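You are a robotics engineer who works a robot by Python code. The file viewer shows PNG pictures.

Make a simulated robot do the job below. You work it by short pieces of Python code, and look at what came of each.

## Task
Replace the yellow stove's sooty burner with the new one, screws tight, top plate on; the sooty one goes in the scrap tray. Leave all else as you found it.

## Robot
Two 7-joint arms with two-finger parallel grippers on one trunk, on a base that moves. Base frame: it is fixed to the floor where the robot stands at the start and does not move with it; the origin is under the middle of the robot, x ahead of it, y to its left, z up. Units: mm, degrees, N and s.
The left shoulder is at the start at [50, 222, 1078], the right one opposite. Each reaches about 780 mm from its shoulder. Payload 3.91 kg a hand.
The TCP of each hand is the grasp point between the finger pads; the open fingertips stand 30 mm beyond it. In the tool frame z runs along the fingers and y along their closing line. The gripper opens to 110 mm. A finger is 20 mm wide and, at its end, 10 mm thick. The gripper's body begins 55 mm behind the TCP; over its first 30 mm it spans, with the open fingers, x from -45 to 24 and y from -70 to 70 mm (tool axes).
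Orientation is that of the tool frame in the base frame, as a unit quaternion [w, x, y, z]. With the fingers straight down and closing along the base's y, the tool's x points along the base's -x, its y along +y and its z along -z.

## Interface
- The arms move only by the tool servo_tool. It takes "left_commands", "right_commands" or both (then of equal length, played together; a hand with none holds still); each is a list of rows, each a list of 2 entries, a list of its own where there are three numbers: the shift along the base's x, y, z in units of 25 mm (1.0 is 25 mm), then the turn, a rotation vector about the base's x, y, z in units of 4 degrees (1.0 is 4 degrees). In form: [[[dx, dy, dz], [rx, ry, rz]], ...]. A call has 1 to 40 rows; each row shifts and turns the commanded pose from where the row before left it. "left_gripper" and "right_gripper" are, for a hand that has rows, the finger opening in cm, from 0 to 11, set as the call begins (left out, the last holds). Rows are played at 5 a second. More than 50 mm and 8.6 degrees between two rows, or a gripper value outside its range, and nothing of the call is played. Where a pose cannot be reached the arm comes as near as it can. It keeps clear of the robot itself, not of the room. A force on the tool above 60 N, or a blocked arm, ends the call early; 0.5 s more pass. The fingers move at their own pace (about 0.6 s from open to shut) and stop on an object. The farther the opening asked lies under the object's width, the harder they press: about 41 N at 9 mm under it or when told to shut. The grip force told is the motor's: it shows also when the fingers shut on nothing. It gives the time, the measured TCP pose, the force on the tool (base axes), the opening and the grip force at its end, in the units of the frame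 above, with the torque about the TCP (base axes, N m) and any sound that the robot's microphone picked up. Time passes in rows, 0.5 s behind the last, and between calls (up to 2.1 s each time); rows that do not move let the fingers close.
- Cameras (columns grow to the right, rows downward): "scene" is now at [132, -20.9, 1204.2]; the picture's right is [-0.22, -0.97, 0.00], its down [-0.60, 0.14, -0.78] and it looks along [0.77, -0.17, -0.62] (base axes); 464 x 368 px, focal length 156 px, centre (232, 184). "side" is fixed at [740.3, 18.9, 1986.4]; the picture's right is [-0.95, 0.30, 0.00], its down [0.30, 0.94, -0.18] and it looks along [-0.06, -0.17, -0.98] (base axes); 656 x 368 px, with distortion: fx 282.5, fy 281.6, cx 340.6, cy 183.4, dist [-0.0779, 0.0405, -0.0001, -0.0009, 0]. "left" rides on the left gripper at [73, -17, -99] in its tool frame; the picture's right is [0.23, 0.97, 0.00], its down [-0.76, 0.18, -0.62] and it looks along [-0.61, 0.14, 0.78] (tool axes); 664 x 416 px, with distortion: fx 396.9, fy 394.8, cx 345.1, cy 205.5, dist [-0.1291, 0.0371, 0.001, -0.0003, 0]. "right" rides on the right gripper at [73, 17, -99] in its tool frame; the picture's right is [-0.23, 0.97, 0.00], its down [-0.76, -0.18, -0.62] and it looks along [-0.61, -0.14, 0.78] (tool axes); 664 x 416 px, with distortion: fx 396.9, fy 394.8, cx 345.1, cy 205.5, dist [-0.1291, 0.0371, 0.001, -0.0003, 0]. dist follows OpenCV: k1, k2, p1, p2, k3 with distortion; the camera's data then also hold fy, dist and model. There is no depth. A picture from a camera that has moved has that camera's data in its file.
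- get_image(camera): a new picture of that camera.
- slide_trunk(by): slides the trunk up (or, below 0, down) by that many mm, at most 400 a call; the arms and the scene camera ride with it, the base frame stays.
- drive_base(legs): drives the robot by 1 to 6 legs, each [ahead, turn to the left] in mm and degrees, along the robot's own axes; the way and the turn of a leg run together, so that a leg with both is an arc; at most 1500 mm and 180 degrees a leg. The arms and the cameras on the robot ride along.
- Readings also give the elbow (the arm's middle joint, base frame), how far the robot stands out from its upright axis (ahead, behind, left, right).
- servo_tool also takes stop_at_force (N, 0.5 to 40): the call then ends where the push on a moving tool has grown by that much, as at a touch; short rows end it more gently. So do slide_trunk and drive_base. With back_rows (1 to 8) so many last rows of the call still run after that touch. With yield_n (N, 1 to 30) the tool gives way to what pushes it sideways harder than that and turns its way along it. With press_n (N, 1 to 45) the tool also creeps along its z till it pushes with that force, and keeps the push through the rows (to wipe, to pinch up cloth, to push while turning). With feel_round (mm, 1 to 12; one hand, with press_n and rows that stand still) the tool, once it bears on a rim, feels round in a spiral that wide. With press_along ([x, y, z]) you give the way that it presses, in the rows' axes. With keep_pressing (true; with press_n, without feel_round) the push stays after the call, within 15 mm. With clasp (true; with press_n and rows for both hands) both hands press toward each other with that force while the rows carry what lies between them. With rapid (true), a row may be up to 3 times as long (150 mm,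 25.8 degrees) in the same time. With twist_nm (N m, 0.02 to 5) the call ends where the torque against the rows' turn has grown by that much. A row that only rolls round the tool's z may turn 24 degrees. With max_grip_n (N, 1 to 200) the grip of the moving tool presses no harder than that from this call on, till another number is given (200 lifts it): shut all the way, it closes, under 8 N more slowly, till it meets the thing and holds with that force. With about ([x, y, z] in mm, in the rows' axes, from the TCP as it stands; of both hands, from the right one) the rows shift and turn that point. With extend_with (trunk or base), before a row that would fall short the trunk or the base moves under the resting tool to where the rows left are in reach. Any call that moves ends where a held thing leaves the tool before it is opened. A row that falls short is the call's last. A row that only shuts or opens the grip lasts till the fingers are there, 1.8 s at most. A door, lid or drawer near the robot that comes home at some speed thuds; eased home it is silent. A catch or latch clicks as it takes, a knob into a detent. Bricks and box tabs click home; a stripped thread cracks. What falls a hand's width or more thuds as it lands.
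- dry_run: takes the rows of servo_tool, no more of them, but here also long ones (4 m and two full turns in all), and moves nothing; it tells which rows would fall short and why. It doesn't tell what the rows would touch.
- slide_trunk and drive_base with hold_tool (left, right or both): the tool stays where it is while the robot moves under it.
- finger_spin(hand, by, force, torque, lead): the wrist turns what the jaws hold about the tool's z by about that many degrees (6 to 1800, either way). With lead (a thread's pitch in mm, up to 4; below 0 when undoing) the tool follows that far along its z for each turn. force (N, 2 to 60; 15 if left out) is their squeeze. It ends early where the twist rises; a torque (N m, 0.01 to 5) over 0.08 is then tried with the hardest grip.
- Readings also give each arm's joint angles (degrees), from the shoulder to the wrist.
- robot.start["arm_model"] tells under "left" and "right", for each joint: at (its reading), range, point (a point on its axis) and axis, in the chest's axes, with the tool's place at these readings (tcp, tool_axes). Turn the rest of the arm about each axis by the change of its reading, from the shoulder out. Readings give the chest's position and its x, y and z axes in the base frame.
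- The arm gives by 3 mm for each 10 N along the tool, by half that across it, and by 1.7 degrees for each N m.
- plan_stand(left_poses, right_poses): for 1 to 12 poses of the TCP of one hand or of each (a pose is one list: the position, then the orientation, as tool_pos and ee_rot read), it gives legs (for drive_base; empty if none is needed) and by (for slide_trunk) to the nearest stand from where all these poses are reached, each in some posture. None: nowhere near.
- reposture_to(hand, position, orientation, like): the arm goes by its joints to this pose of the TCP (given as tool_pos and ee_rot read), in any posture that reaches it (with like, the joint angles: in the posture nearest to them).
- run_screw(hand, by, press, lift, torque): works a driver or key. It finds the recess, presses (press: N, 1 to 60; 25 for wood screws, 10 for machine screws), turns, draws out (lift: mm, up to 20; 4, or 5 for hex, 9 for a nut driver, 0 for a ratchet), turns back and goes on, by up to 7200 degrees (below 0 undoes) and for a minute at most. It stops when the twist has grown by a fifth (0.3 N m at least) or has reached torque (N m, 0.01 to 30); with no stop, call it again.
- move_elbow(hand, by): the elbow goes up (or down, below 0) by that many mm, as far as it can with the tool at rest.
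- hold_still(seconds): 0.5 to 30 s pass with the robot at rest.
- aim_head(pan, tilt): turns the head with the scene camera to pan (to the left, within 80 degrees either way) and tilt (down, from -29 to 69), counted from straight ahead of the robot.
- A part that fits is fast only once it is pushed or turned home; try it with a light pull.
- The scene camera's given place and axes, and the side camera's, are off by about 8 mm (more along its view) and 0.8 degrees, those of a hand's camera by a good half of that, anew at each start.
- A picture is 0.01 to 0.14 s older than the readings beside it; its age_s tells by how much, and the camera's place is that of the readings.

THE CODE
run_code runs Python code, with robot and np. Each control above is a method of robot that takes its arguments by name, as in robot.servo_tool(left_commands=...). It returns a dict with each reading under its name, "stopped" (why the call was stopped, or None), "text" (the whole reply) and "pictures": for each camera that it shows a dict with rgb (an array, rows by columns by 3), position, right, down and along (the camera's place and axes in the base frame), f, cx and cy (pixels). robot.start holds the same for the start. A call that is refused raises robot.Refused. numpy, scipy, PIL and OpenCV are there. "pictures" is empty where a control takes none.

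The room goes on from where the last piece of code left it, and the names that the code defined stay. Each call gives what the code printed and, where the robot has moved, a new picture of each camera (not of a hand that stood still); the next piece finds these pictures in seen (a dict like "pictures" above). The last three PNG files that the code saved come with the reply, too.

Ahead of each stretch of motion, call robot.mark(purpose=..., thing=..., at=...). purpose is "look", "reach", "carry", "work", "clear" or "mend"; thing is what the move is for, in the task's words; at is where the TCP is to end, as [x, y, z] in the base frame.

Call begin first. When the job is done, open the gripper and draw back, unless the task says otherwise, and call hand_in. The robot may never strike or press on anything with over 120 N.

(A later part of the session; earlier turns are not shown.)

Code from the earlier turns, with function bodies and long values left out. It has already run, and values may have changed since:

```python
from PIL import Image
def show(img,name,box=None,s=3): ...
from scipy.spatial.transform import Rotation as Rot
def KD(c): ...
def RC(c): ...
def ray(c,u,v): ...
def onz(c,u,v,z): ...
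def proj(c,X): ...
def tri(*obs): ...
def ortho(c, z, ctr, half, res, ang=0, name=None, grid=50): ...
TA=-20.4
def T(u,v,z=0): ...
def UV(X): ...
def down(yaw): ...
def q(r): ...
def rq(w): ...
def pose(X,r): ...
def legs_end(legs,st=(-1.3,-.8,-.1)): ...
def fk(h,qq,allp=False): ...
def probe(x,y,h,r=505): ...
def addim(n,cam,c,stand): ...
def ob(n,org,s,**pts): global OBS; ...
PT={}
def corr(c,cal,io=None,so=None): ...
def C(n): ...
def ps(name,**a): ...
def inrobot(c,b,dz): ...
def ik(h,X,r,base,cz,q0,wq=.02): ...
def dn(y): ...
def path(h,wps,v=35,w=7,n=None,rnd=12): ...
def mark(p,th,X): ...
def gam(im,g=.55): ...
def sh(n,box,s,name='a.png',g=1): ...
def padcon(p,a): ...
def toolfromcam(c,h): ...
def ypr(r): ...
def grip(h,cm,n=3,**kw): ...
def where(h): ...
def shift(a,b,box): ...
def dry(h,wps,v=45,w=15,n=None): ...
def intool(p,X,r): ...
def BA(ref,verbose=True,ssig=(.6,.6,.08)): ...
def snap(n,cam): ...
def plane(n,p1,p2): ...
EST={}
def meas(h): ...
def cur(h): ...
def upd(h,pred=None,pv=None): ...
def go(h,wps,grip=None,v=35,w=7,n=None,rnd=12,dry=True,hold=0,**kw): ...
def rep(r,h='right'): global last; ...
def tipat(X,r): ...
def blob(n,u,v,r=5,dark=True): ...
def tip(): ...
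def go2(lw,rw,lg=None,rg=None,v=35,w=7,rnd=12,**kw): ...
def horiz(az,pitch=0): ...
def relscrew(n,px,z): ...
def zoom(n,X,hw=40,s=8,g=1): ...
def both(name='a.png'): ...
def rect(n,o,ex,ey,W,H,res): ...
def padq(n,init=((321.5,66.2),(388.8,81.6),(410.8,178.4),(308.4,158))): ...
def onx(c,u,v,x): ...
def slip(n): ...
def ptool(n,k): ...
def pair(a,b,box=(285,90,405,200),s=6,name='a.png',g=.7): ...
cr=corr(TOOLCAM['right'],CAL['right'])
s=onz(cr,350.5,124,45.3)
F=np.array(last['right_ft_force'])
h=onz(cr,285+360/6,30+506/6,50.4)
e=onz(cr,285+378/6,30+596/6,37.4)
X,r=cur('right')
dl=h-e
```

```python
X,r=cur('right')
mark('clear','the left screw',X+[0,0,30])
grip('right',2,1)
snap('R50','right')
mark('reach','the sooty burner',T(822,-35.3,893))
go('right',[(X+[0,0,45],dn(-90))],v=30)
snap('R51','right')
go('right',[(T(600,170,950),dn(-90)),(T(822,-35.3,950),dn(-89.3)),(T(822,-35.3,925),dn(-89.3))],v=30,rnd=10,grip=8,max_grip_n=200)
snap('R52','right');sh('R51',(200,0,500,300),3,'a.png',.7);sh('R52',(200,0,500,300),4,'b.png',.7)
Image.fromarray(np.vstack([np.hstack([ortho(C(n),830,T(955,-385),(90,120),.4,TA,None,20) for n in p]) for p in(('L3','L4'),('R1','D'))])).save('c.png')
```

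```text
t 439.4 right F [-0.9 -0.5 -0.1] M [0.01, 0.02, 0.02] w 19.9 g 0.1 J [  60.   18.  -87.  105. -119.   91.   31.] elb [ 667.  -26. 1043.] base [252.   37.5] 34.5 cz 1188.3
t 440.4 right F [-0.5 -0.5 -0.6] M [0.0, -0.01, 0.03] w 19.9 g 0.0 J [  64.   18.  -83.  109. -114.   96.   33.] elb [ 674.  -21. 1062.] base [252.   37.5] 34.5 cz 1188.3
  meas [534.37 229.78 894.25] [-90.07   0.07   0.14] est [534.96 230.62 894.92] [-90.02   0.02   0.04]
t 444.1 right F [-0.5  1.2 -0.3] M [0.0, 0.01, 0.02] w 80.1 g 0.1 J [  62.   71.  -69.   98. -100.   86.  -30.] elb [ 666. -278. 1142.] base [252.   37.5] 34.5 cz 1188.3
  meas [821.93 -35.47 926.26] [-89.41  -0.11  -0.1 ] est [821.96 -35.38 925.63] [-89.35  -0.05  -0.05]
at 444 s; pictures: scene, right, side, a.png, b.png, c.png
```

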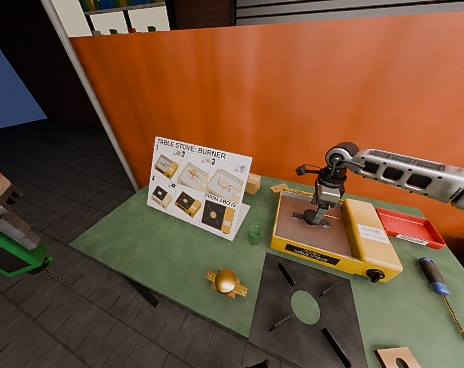

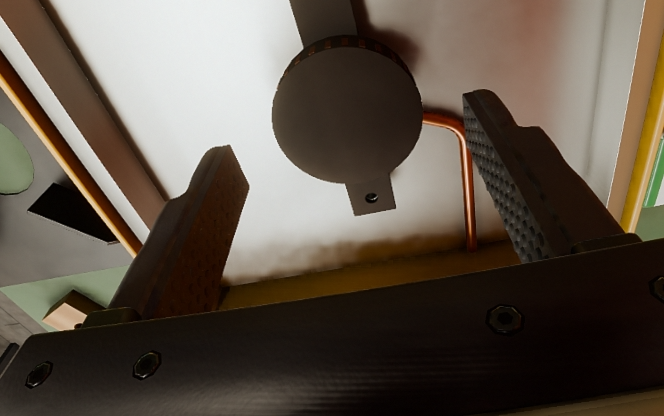

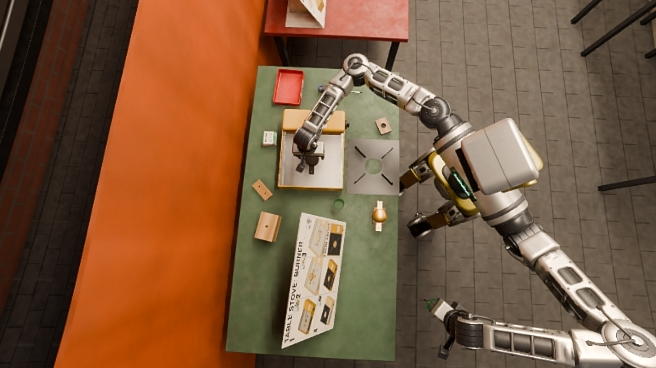

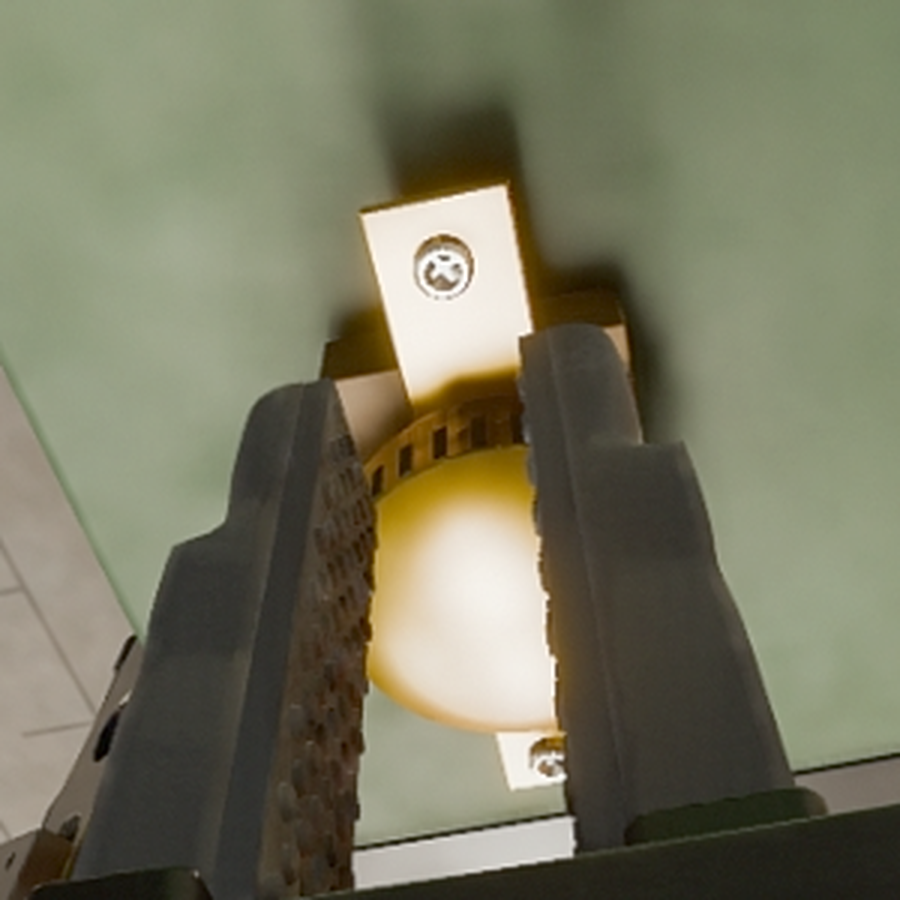

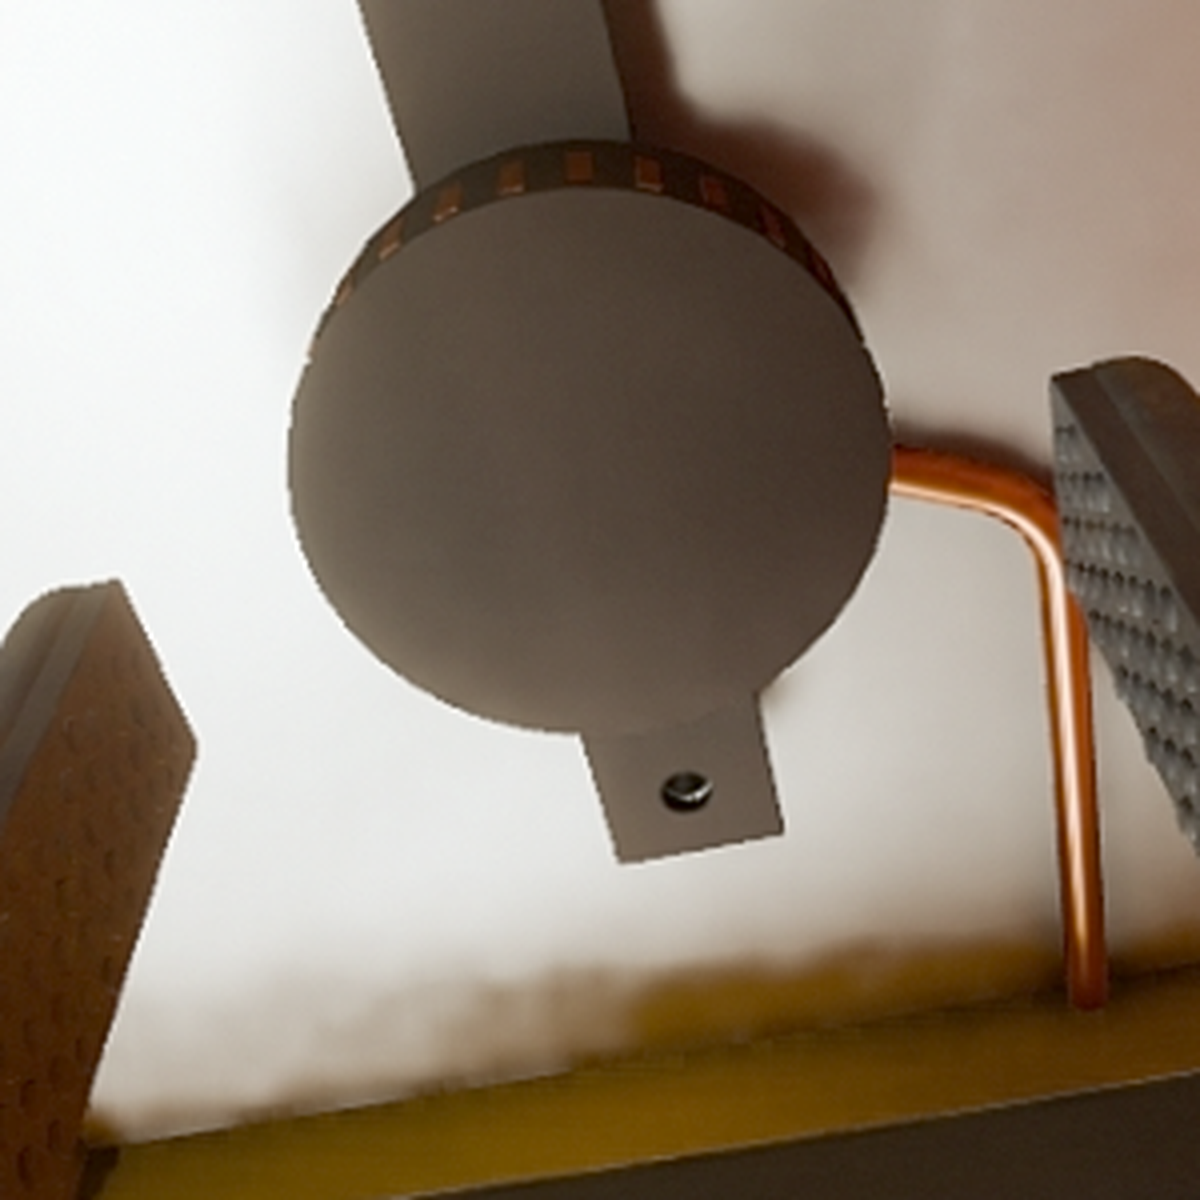

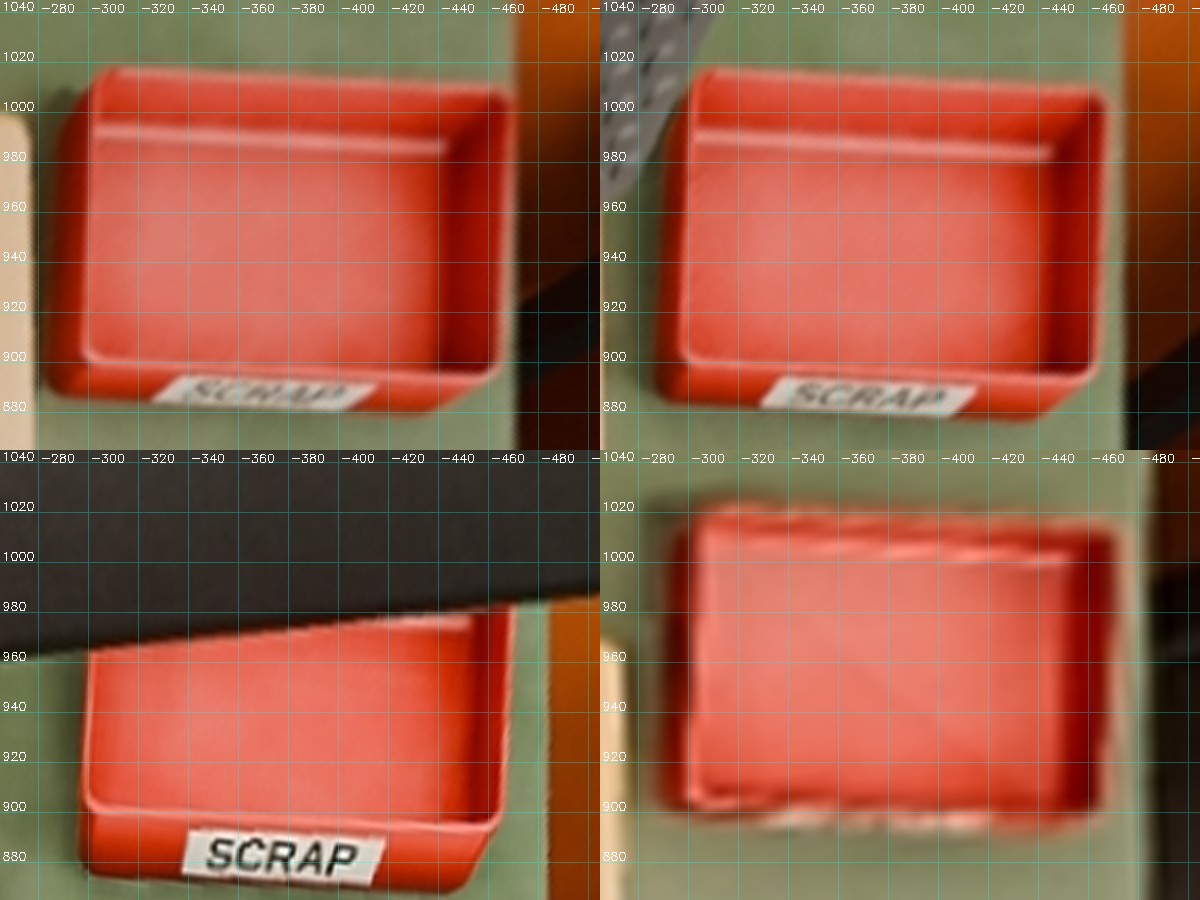

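```python
def circ(Pp):
    Pp=np.array(Pp)[:,:2];s=np.linalg.lstsq(np.c_[2*Pp,np.ones(len(Pp))],(Pp**2).sum(1),rcond=None)[0];return s[:2],np.sqrt(s[2]+s[:2]@s[:2])
px=[(200+a/4,b/4) for a,b in((288,455),(891,445),(570,735),(590,187))]
for z in(44,46,48,50):print(z,circ([onz(cr,*p,z) for p in px]))
print('right hole',onz(cr,200+686/4,792/4,63.5))
c,_=circ([onz(cr,*p,47) for p in px])
X,r=cur('right')
go('right',[(X+r.apply([0,c[1]-.4,32]),r)],v=8,stop_at_force=5)
grip('right',0,2,max_grip_n=30);upd('right',EST['right'][:2],EST['right'][2]);OBG=cur('right')
snap('R53','right')
mark('carry','the sooty burner',T(950,-376,850))
X,r=cur('right')
go('right',[(X+[0,0,30],r)],v=5,stop_at_force=12)
snap('R54','right');sh('R53',(200,0,500,300),3,'a.png',.7);sh('R54',(200,0,500,300),3,'b.png',.7)
```

```text
44 (array([0.7, 0.4]), np.float64(28.563830133609486))
46 (array([-0.3,  0.2]), np.float64(28.98456335139307))
48 (array([-1.3, -0. ]), np.float64(29.40529656917665))
50 (array([-2.3, -0.3]), np.float64(29.82602978696023))
right hole [-52.    0.1  63.5]
t 446.1 right F [ 0.6 -0.4 -0.3] M [0.01, -0.03, 0.0] w 80.1 g 0.0 J [  59.   70.  -71.   96. -102.   81.  -30.] elb [ 665. -272. 1131.] base [252.   37.5] 34.5 cz 1188.3
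  meas [821.72 -35.01 894.85] [-89.51  -0.12  -0.06] est [821.69 -35.27 894.08] [-89.41  -0.08  -0.05]
t 447.7 right F [ 0.4 -0.7  0.8] M [0.01, -0.01, 0.02] w 56.5 g 24.6 J [  59.   70.  -71.   96. -102.   81.  -30.] elb [ 665. -272. 1131.] base [252.   37.5] 34.5 cz 1188.3
  meas [821.95 -35.05 893.71] [-89.47  -0.02  -0.1 ] est [821.76 -35.21 893.98] [-89.43  -0.06  -0.06]
t 449.6 right F [-0.2 -0.3 -1.3] M [0.0, 0.02, -0.03] w 56.5 g 23.6 J [  62.   71.  -69.   98. -100.   85.  -30.] elb [ 663. -276. 1138.] base [252.   37.5] 34.5 cz 1188.3
  meas [822.02 -35.   922.46] [-89.44  -0.03  -0.04] est [821.83 -35.15 923.58] [-89.43  -0.05  -0.06]
at 450 s; pictures: scene, right, side, a.png, b.png
```

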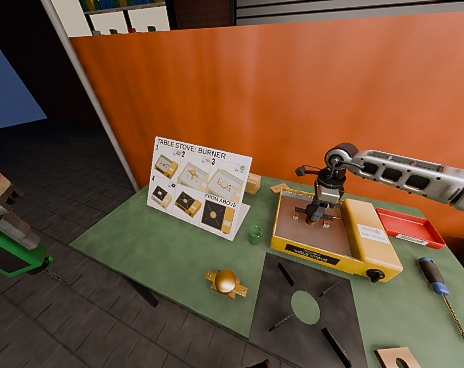

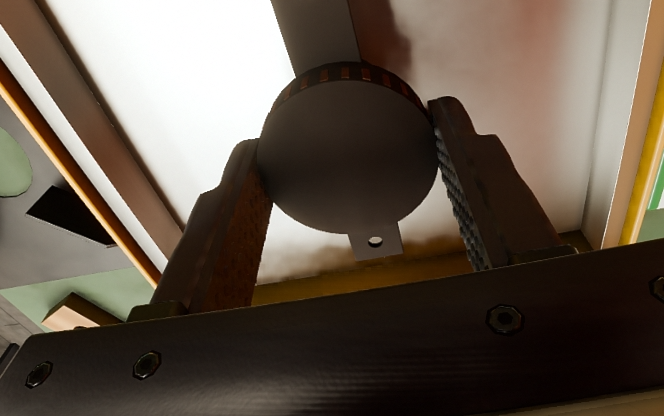

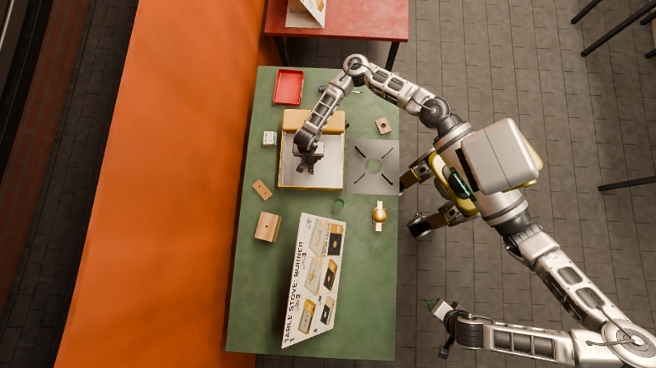

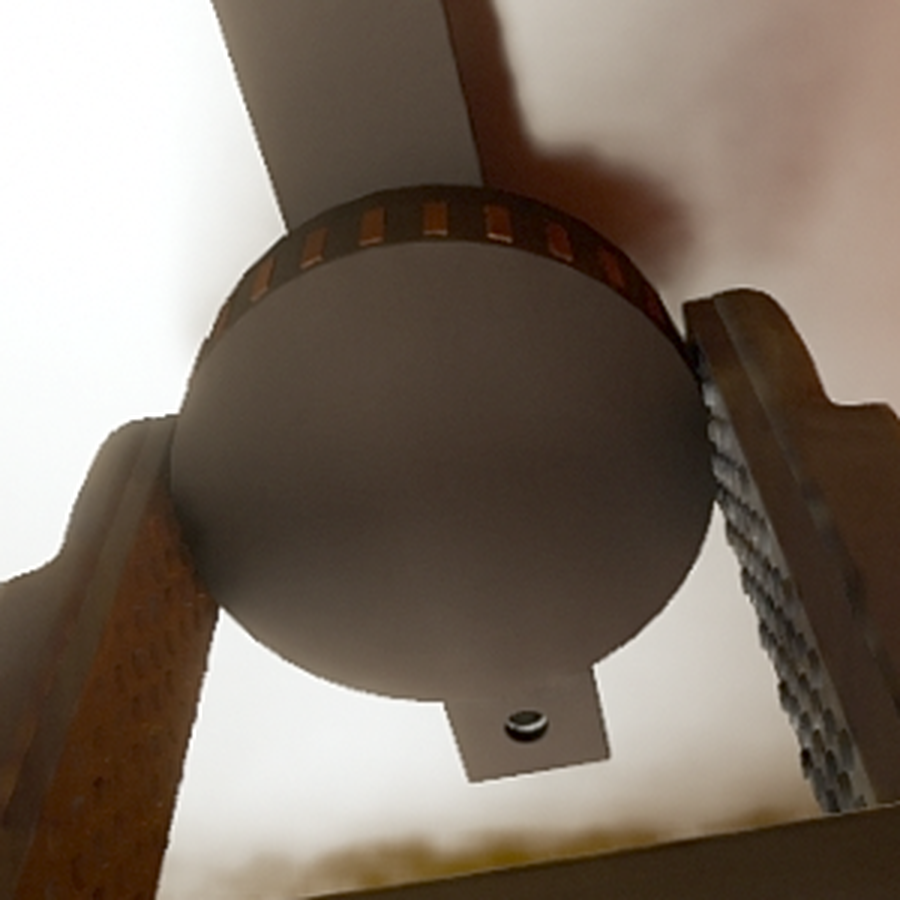

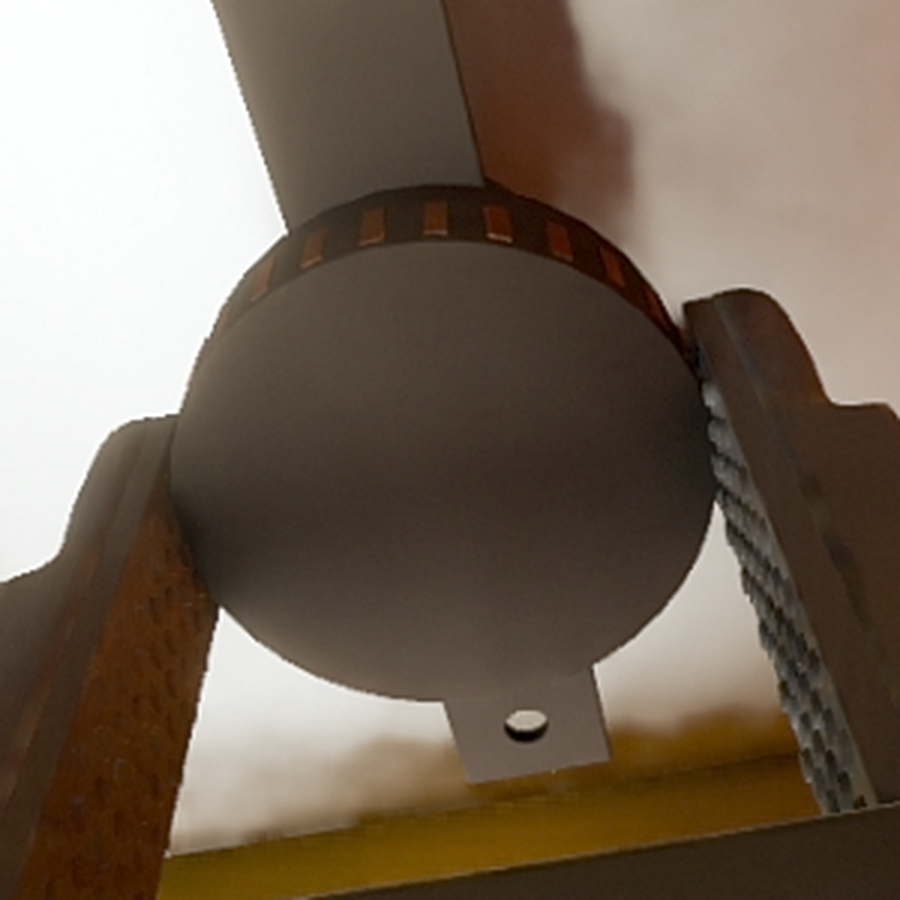

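```python
def lean(az,th,r):
    d=T(np.cos(np.radians(az)),np.sin(np.radians(az)));return Rot.from_rotvec(np.cross(d,[0,0,1.])*np.radians(th))*r
X,r=cur('right')
for th in(8,10,12):
    RT=lean(-26,th,dn(-93));XT=T(957,-378,818)-RT.apply([0,0,32])
    print(th,UV(XT),dry('right',[(X+[0,0,48],r),(XT+[0,0,122],RT),(XT,RT)],v=30))
go('right',[(X+[0,0,48],r),(XT+[0,0,122],RT),(XT+[0,0,35],RT)],v=30,rnd=10)
snap('R55','right');sh('R55',(0,0,664,416),2,'a.png',.7)
show(snap('tmp','side'),'b.png',(255,50,365,200),7)
```

```text
8 [ 953.  -376.   849.7] (20, 'every row is in reach')
10 [ 952.  -375.6  849.5] (20, 'every row is in reach')
12 [ 951.  -375.1  849.3] (20, 'every row is in reach')
t 453.9 right F [-0.9 -0.9 -1. ] M [0.01, 0.01, 0.02] w 56.5 g 24.0 J [ 56.  78. -74.  39. -85.  62. -92.] elb [ 640. -307. 1148.] base [252.   37.5] 34.5 cz 1187.4
  meas [ 951.31 -374.52  883.61] [-93.34 -10.94  -5.22] est [ 951.16 -374.81  883.97] [-93.42 -10.85  -5.27]
at 454 s; pictures: scene, right, side, a.png, b.png
```

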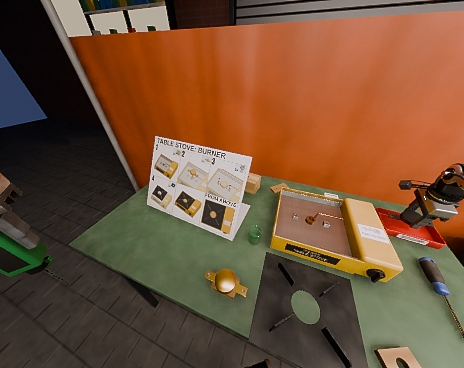

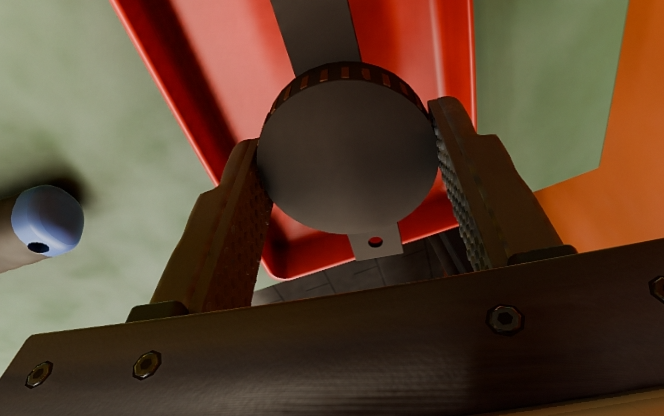

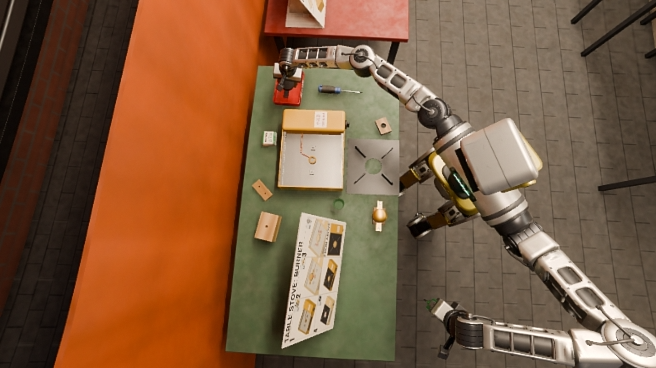

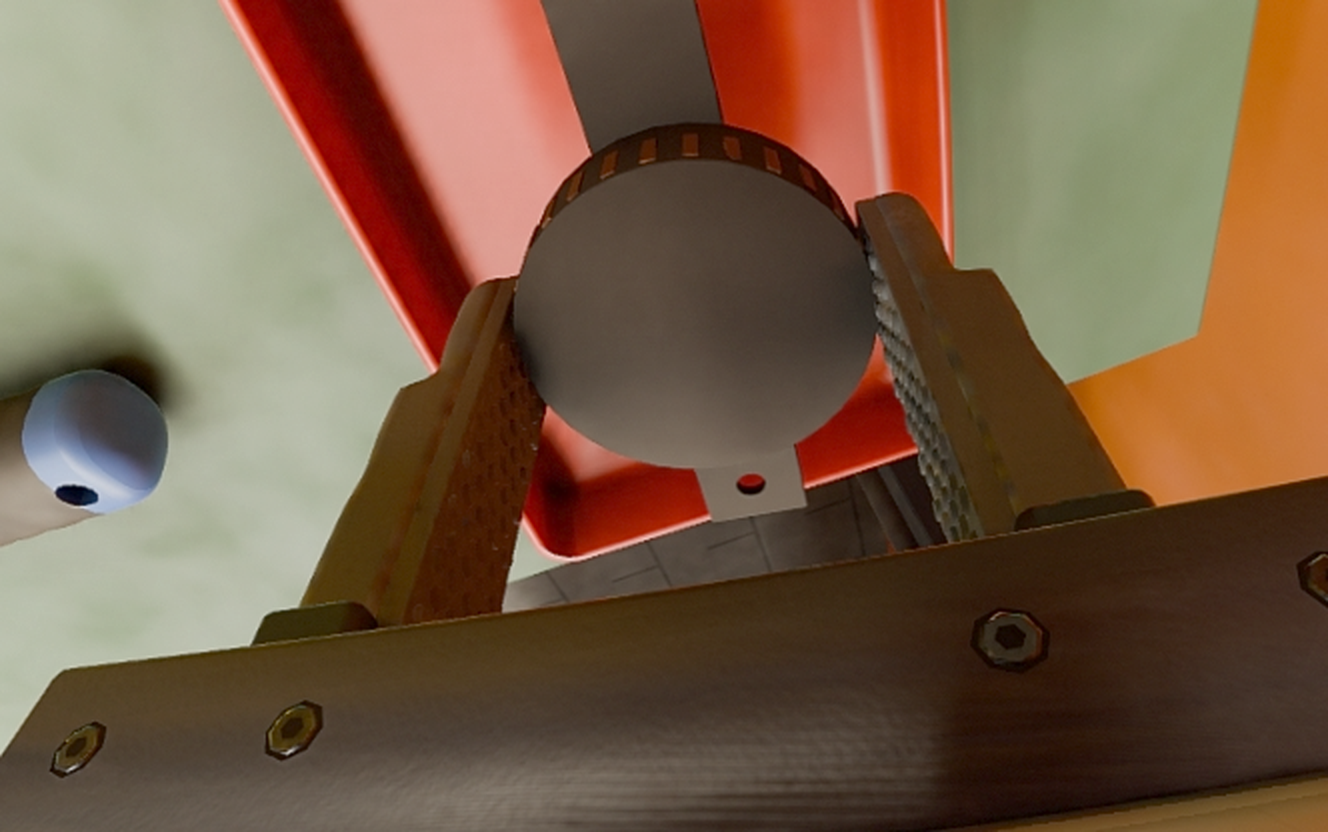

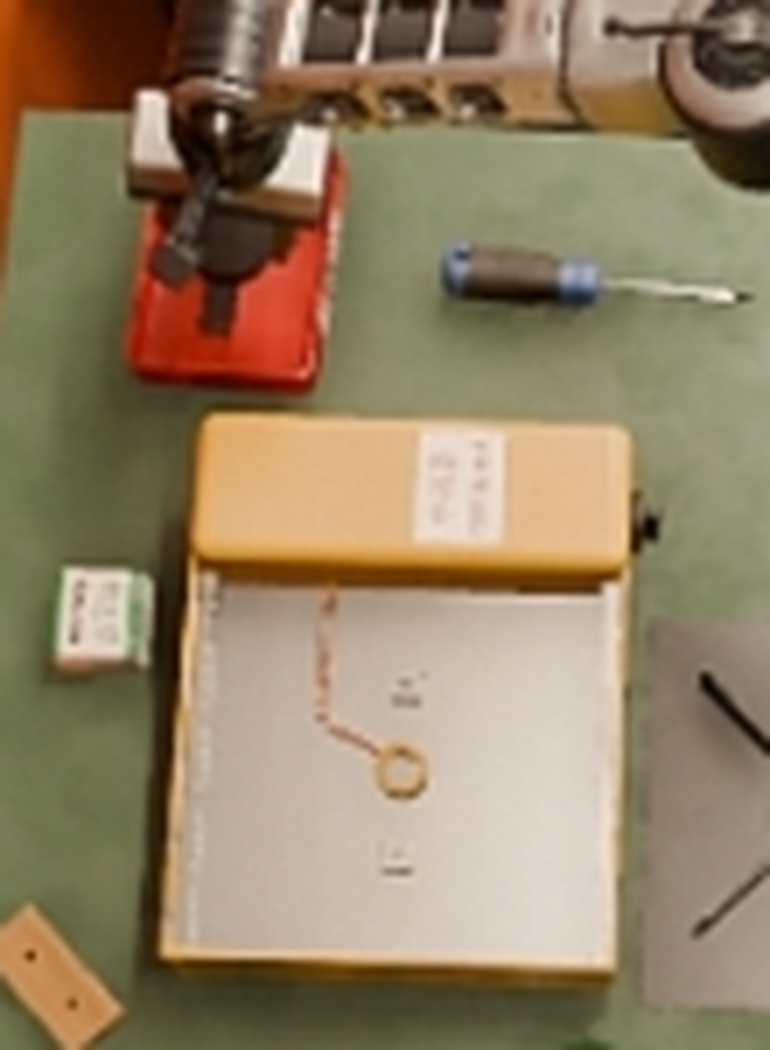

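```python
print([UV(onz(C('R55'),*p,830)) for p in((112,0),(218,185),(280,279),(458,226),(473,0),(476,130))])
RT=lean(-26,8.5,dn(-93));XT=T(956,-380,818)-RT.apply([0,0,32])
go('right',[(XT+[0,0,8],RT),(XT+[0,0,-9],RT)],v=4,rnd=0,stop_at_force=3)
snap('R56','right');sh('R56',(0,0,664,416),2,'a.png',.7)
```

```text
[array([ 903.6, -311. ,  830. ]), array([ 900.1, -389.9,  830. ]), array([ 899.4, -460.6,  830. ]), array([1001.1, -468.9,  830. ]), array([1018.8, -351.8,  830. ]), array([1015.4, -409.6,  830. ])]
Traceback (most recent call last):
  File "code72", line 4, in <module>
    go('right',[(XT+[0,0,8],RT),(XT+[0,0,-9],RT)],v=4,rnd=0,stop_at_force=3)
    ~~^^^^^^^^^^^^^^^^^^^^^^^^^^^^^^^^^^^^^^^^^^^^^^^^^^^^^^^^^^^^^^^^^^^^^^
  File "code34", line 23, in go
    if 'every row' not in t: raise RuntimeError(t)
                             ^^^^^^^^^^^^^^^^^^^^^
RuntimeError: right hand would fall short: row 12 (row 12: the arm is stretched; short by 3.0 mm and 0.0 degrees; the last pose is in reach with the trunk moved by -50.0 mm; with extend_with the robot looks for a place from which the rows are in reach)
at 454 s; pictures: scene, side
```

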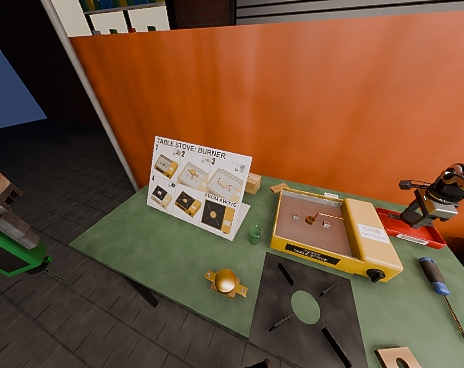

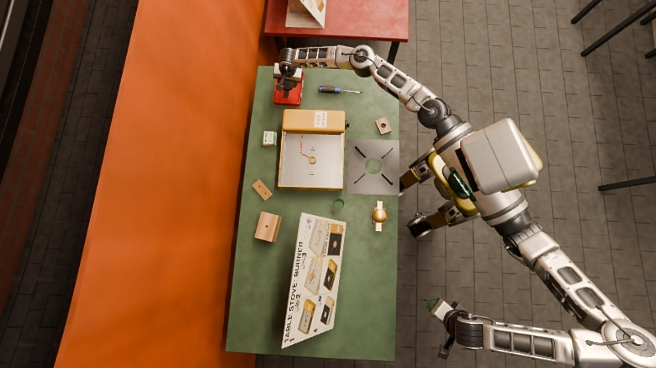

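```python
RT=lean(-26,11,dn(-93));XT=T(958,-380,818)-RT.apply([0,0,32])
go('right',[(XT+[0,0,8],RT),(XT+[0,0,-9],RT)],v=4,rnd=0,stop_at_force=3)
snap('R56','right');sh('R56',(0,0,664,416),2,'a.png',.7)
```

```text
t 456.7 right F [0.  0.  0.8] M [0.03, 0.0, 0.0] w 56.5 g 24.2 J [ 53.  71. -73.  28. -82.  61. -98.] elb [ 658. -287. 1123.] base [252.   37.5] 34.5 cz 1187.3
  > stopped in row 11 (right hand): the force on the tool changed by as much as was asked; the commanded pose now lies on the row's line, as far along as the tool got
  meas [ 952.59 -377.15  851.4 ] [-93.3  -10.15  -4.84] est [ 952.59 -377.15  851.4 ] [-93.3  -10.15  -4.84]
at 457 s; pictures: scene, right, side, a.png
```

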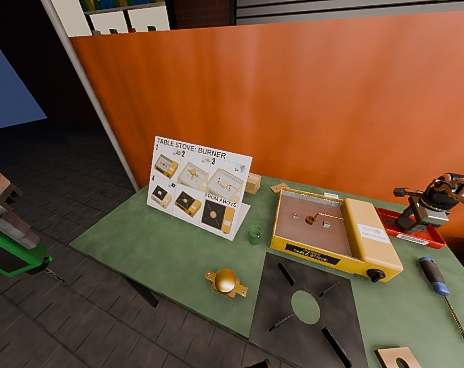

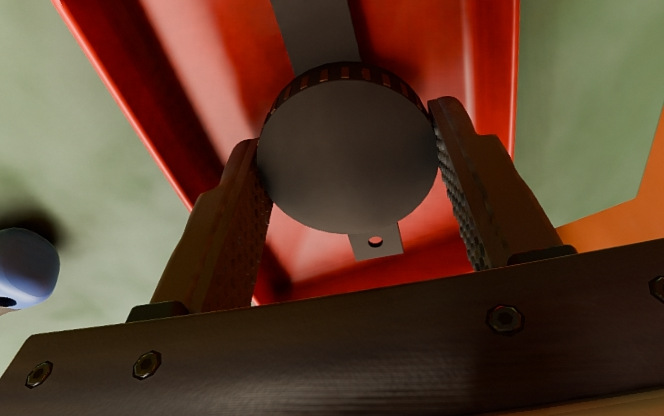

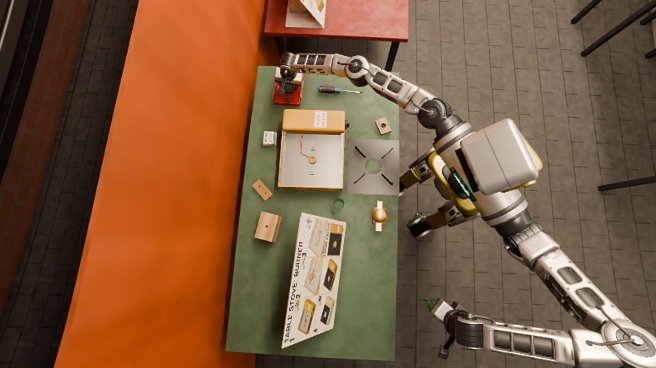

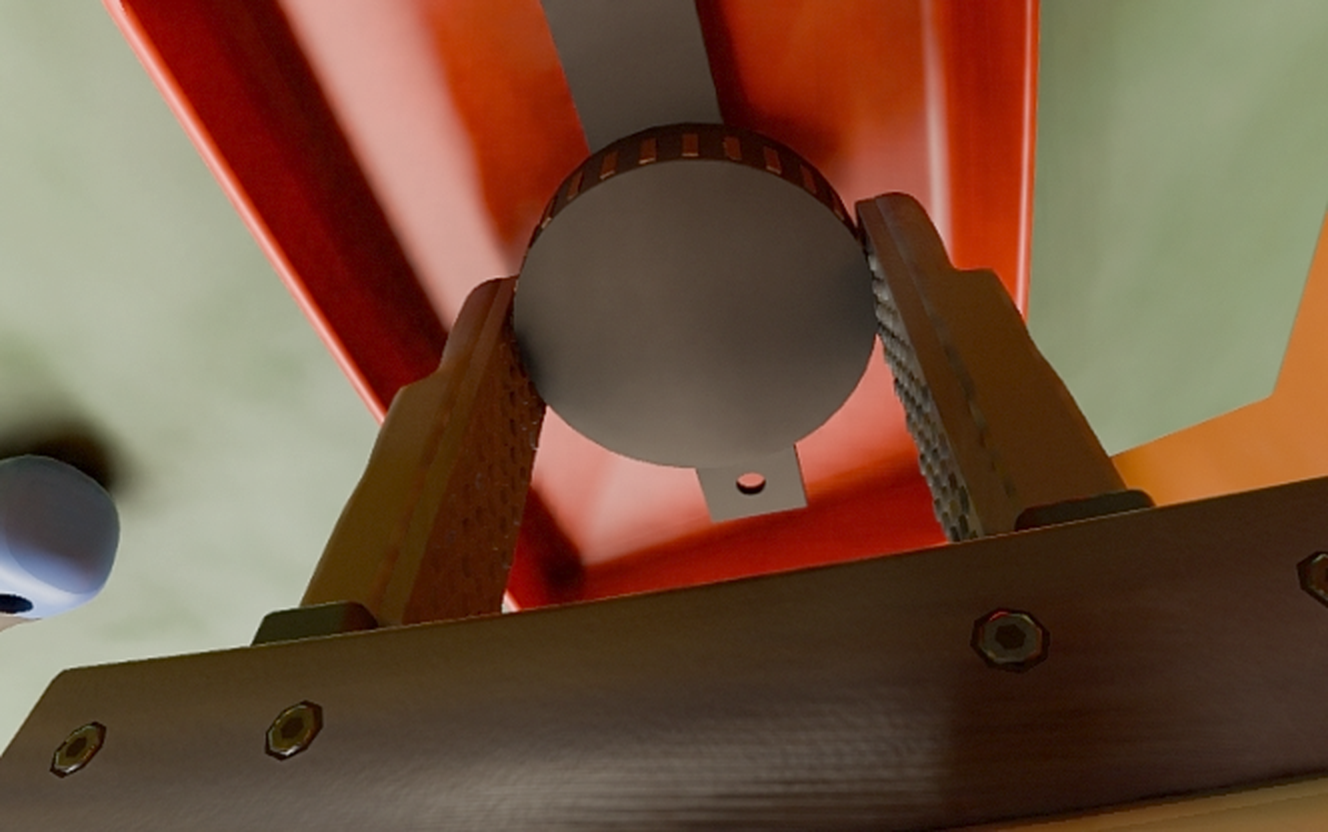

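```python
X,r=cur('right')
mark('clear','the sooty burner',X+[0,0,90])
grip('right',7,2)
go('right',[(X-r.apply([0,0,30]),r),(X+T(-12,6,95),r)],v=20)
snap('R57','right');sh('R57',(0,0,664,416),2,'a.png',.7)
mark('reach','the new burner',T(535,179.5,850))
go('right',[(T(880,-250,960),dn(-90)),(T(815,5,945),dn(-90))],v=35,grip=8,rnd=20)
snap('R58','right');sh('R58',(250,20,480,260),5,'b.png',1)
```

```text
t 457.4 right F [0.5 0.4 0.1] M [0.01, -0.02, 0.02] w 69.6 g 0.0 J [ 53.  71. -73.  28. -82.  61. -98.] elb [ 658. -287. 1123.] base [252.   37.5] 34.5 cz 1187.4
t 459.1 right F [-0.  -0.5 -0.4] M [-0.01, -0.03, 0.0] w 69.6 g 0.1 J [ 61.  85. -70.  50. -91.  71. -88.] elb [ 623. -330. 1171.] base [252.   37.5] 34.5 cz 1187.4
  meas [ 941.15 -371.26  945.51] [-93.41 -10.21  -4.89] est [ 940.95 -371.22  945.84] [-93.37 -10.19  -4.87]
t 462.3 right F [-0.  -0.2  0.3] M [0.02, -0.01, 0.03] w 79.9 g 0.1 J [ 67.  65. -70.  98. -99.  90. -24.] elb [ 677. -252. 1140.] base [252.   37.5] 34.5 cz 1187.3
  meas [814.3    4.43 946.57] [-90.12   0.34  -0.06] est [814.6    4.68 945.89] [-90.07   0.19  -0.04]
at 462 s; pictures: scene, right, side, a.png, b.png
```

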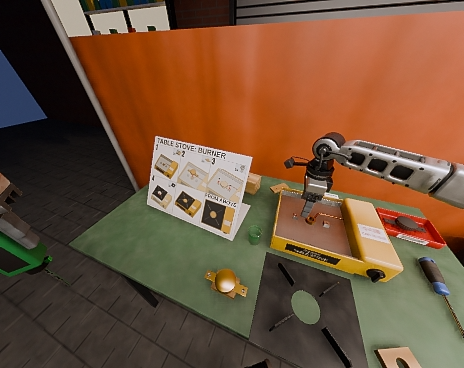

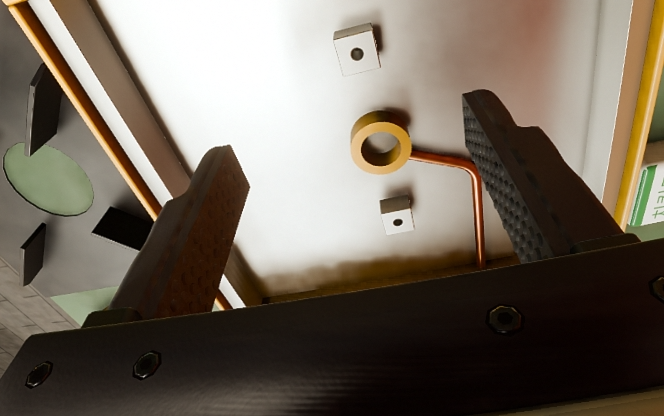

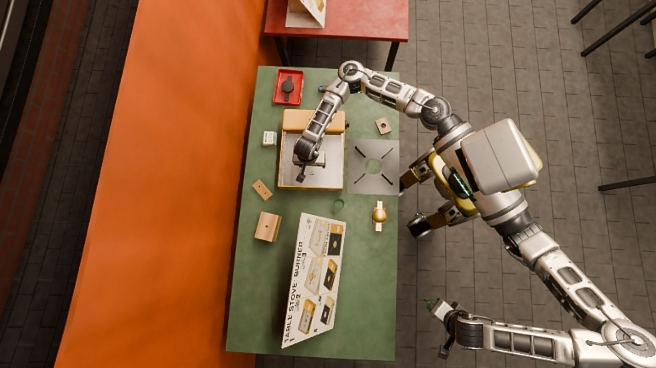

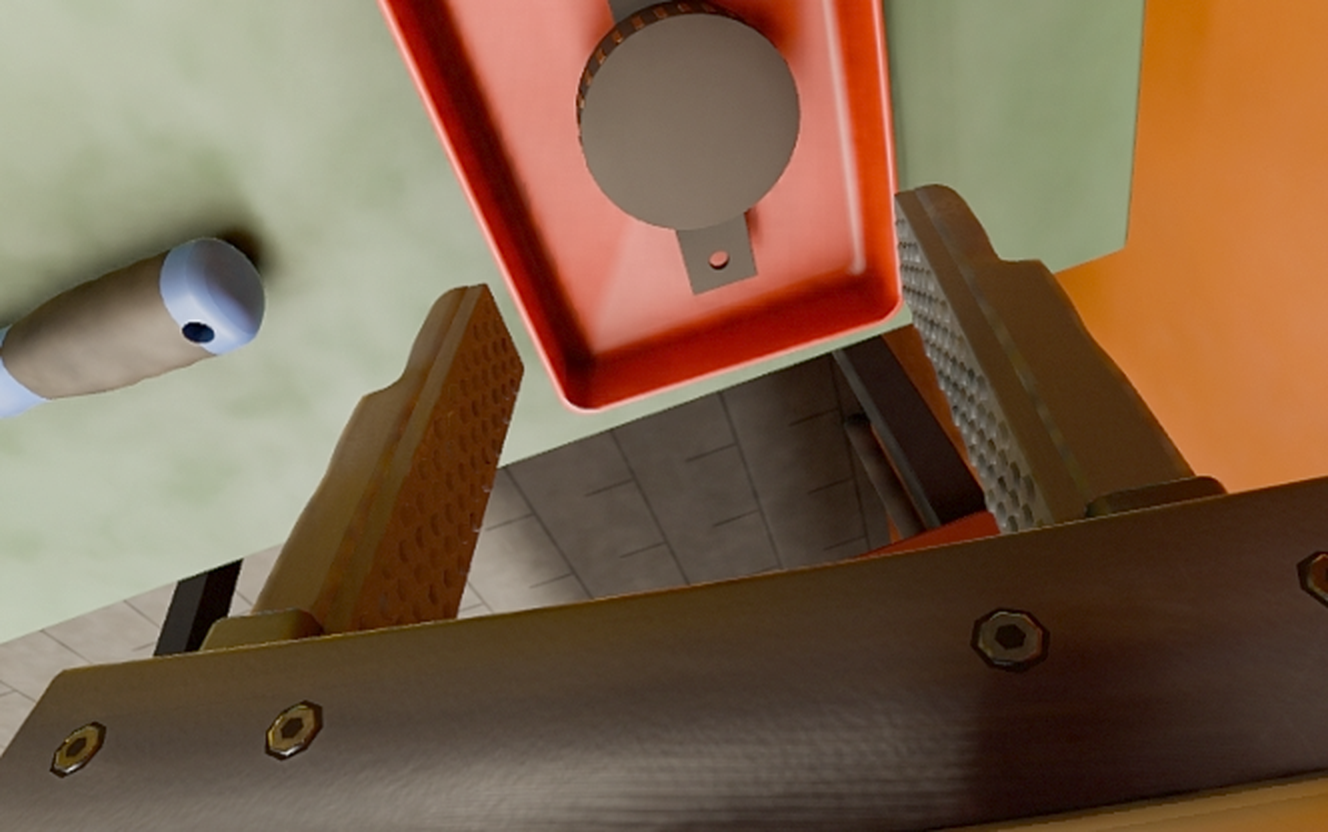

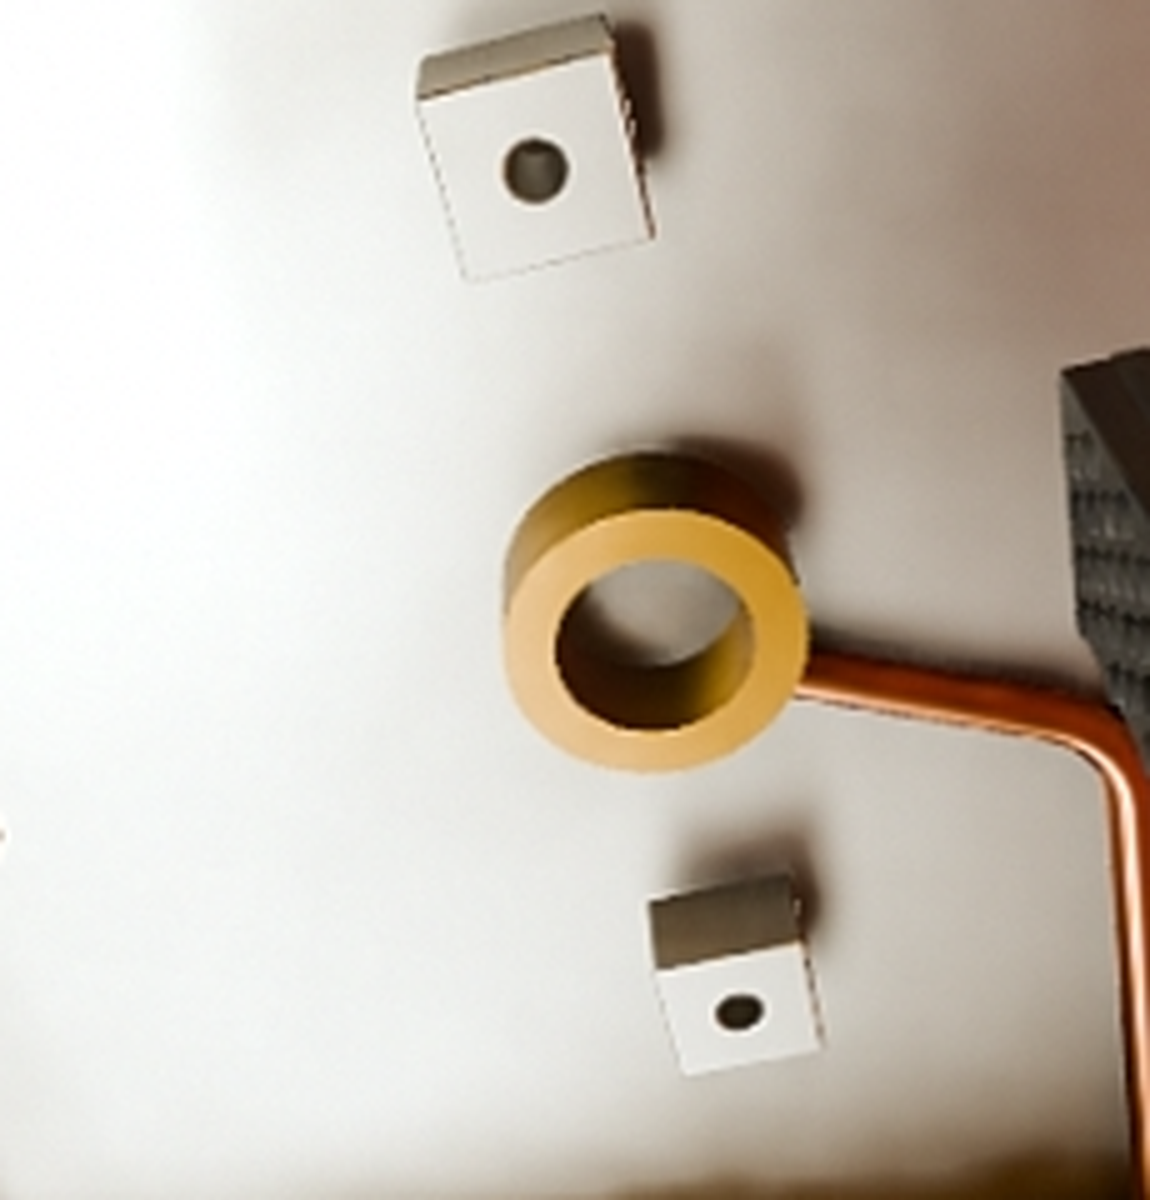

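```python
ob('R58',(250,20),5,pL=(536,171,.3),pR=(739,1012,.3))
c=C('R58')
for z in(858,859.5,861):
    a,b=onz(c,250+536/5,20+171/5,z),onz(c,250+739/5,20+1012/5,z)
    cc,rr=circ([UV(onz(c,250+p[0]/5,20+p[1]/5,z)) for p in((554,648),(757,640),(657,558),(652,732))])
    print(z,UV(a),UV(b),np.linalg.norm(a-b),cc,rr,np.linalg.norm(onz(c,250+503/5,20+171/5,z)-onz(c,250+569/5,20+171/5,z)))
NB=(PT['nL']+PT['nR'])/2
go('right',[(NB+T(25,-15,115),dn(-50)),(NB+[0,0,75],dn(-46.4)),(NB+[0,0,45],dn(-46.4))],v=30,rnd=10)
snap('R59','right');sh('R59',(180,0,560,300),3.5,'a.png',.8)
```

```text
858 [821.1  16.  858. ] [822.6 -88.8 858. ] 104.81772757999741 [822.2 -36.1] 10.644964043328624 5.9648622718455
859.5 [821.2  16.5 859.5] [822.7 -87.5 859.5] 103.94421279830958 [822.3 -35.2] 10.556252585306376 5.9151531674269515
861 [821.3  16.9 861. ] [822.8 -86.1 861. ] 103.07069801662172 [822.3 -34.3] 10.467541127212112 5.865444063008435
t 465.7 right F [-0.3 -0.   0.2] M [0.03, -0.02, -0.01] w 79.9 g 0.1 J [  61.   27.  -88.  117. -119.   92.   -9.] elb [ 686.  -68. 1056.] base [252.   37.5] 34.5 cz 1187.3
  meas [535.12 178.39 861.24] [-46.45  -0.16  -0.15] est [535.18 178.9  862.21] [-46.43  -0.09  -0.08]
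at 466 s; pictures: scene, right, side, a.png
```

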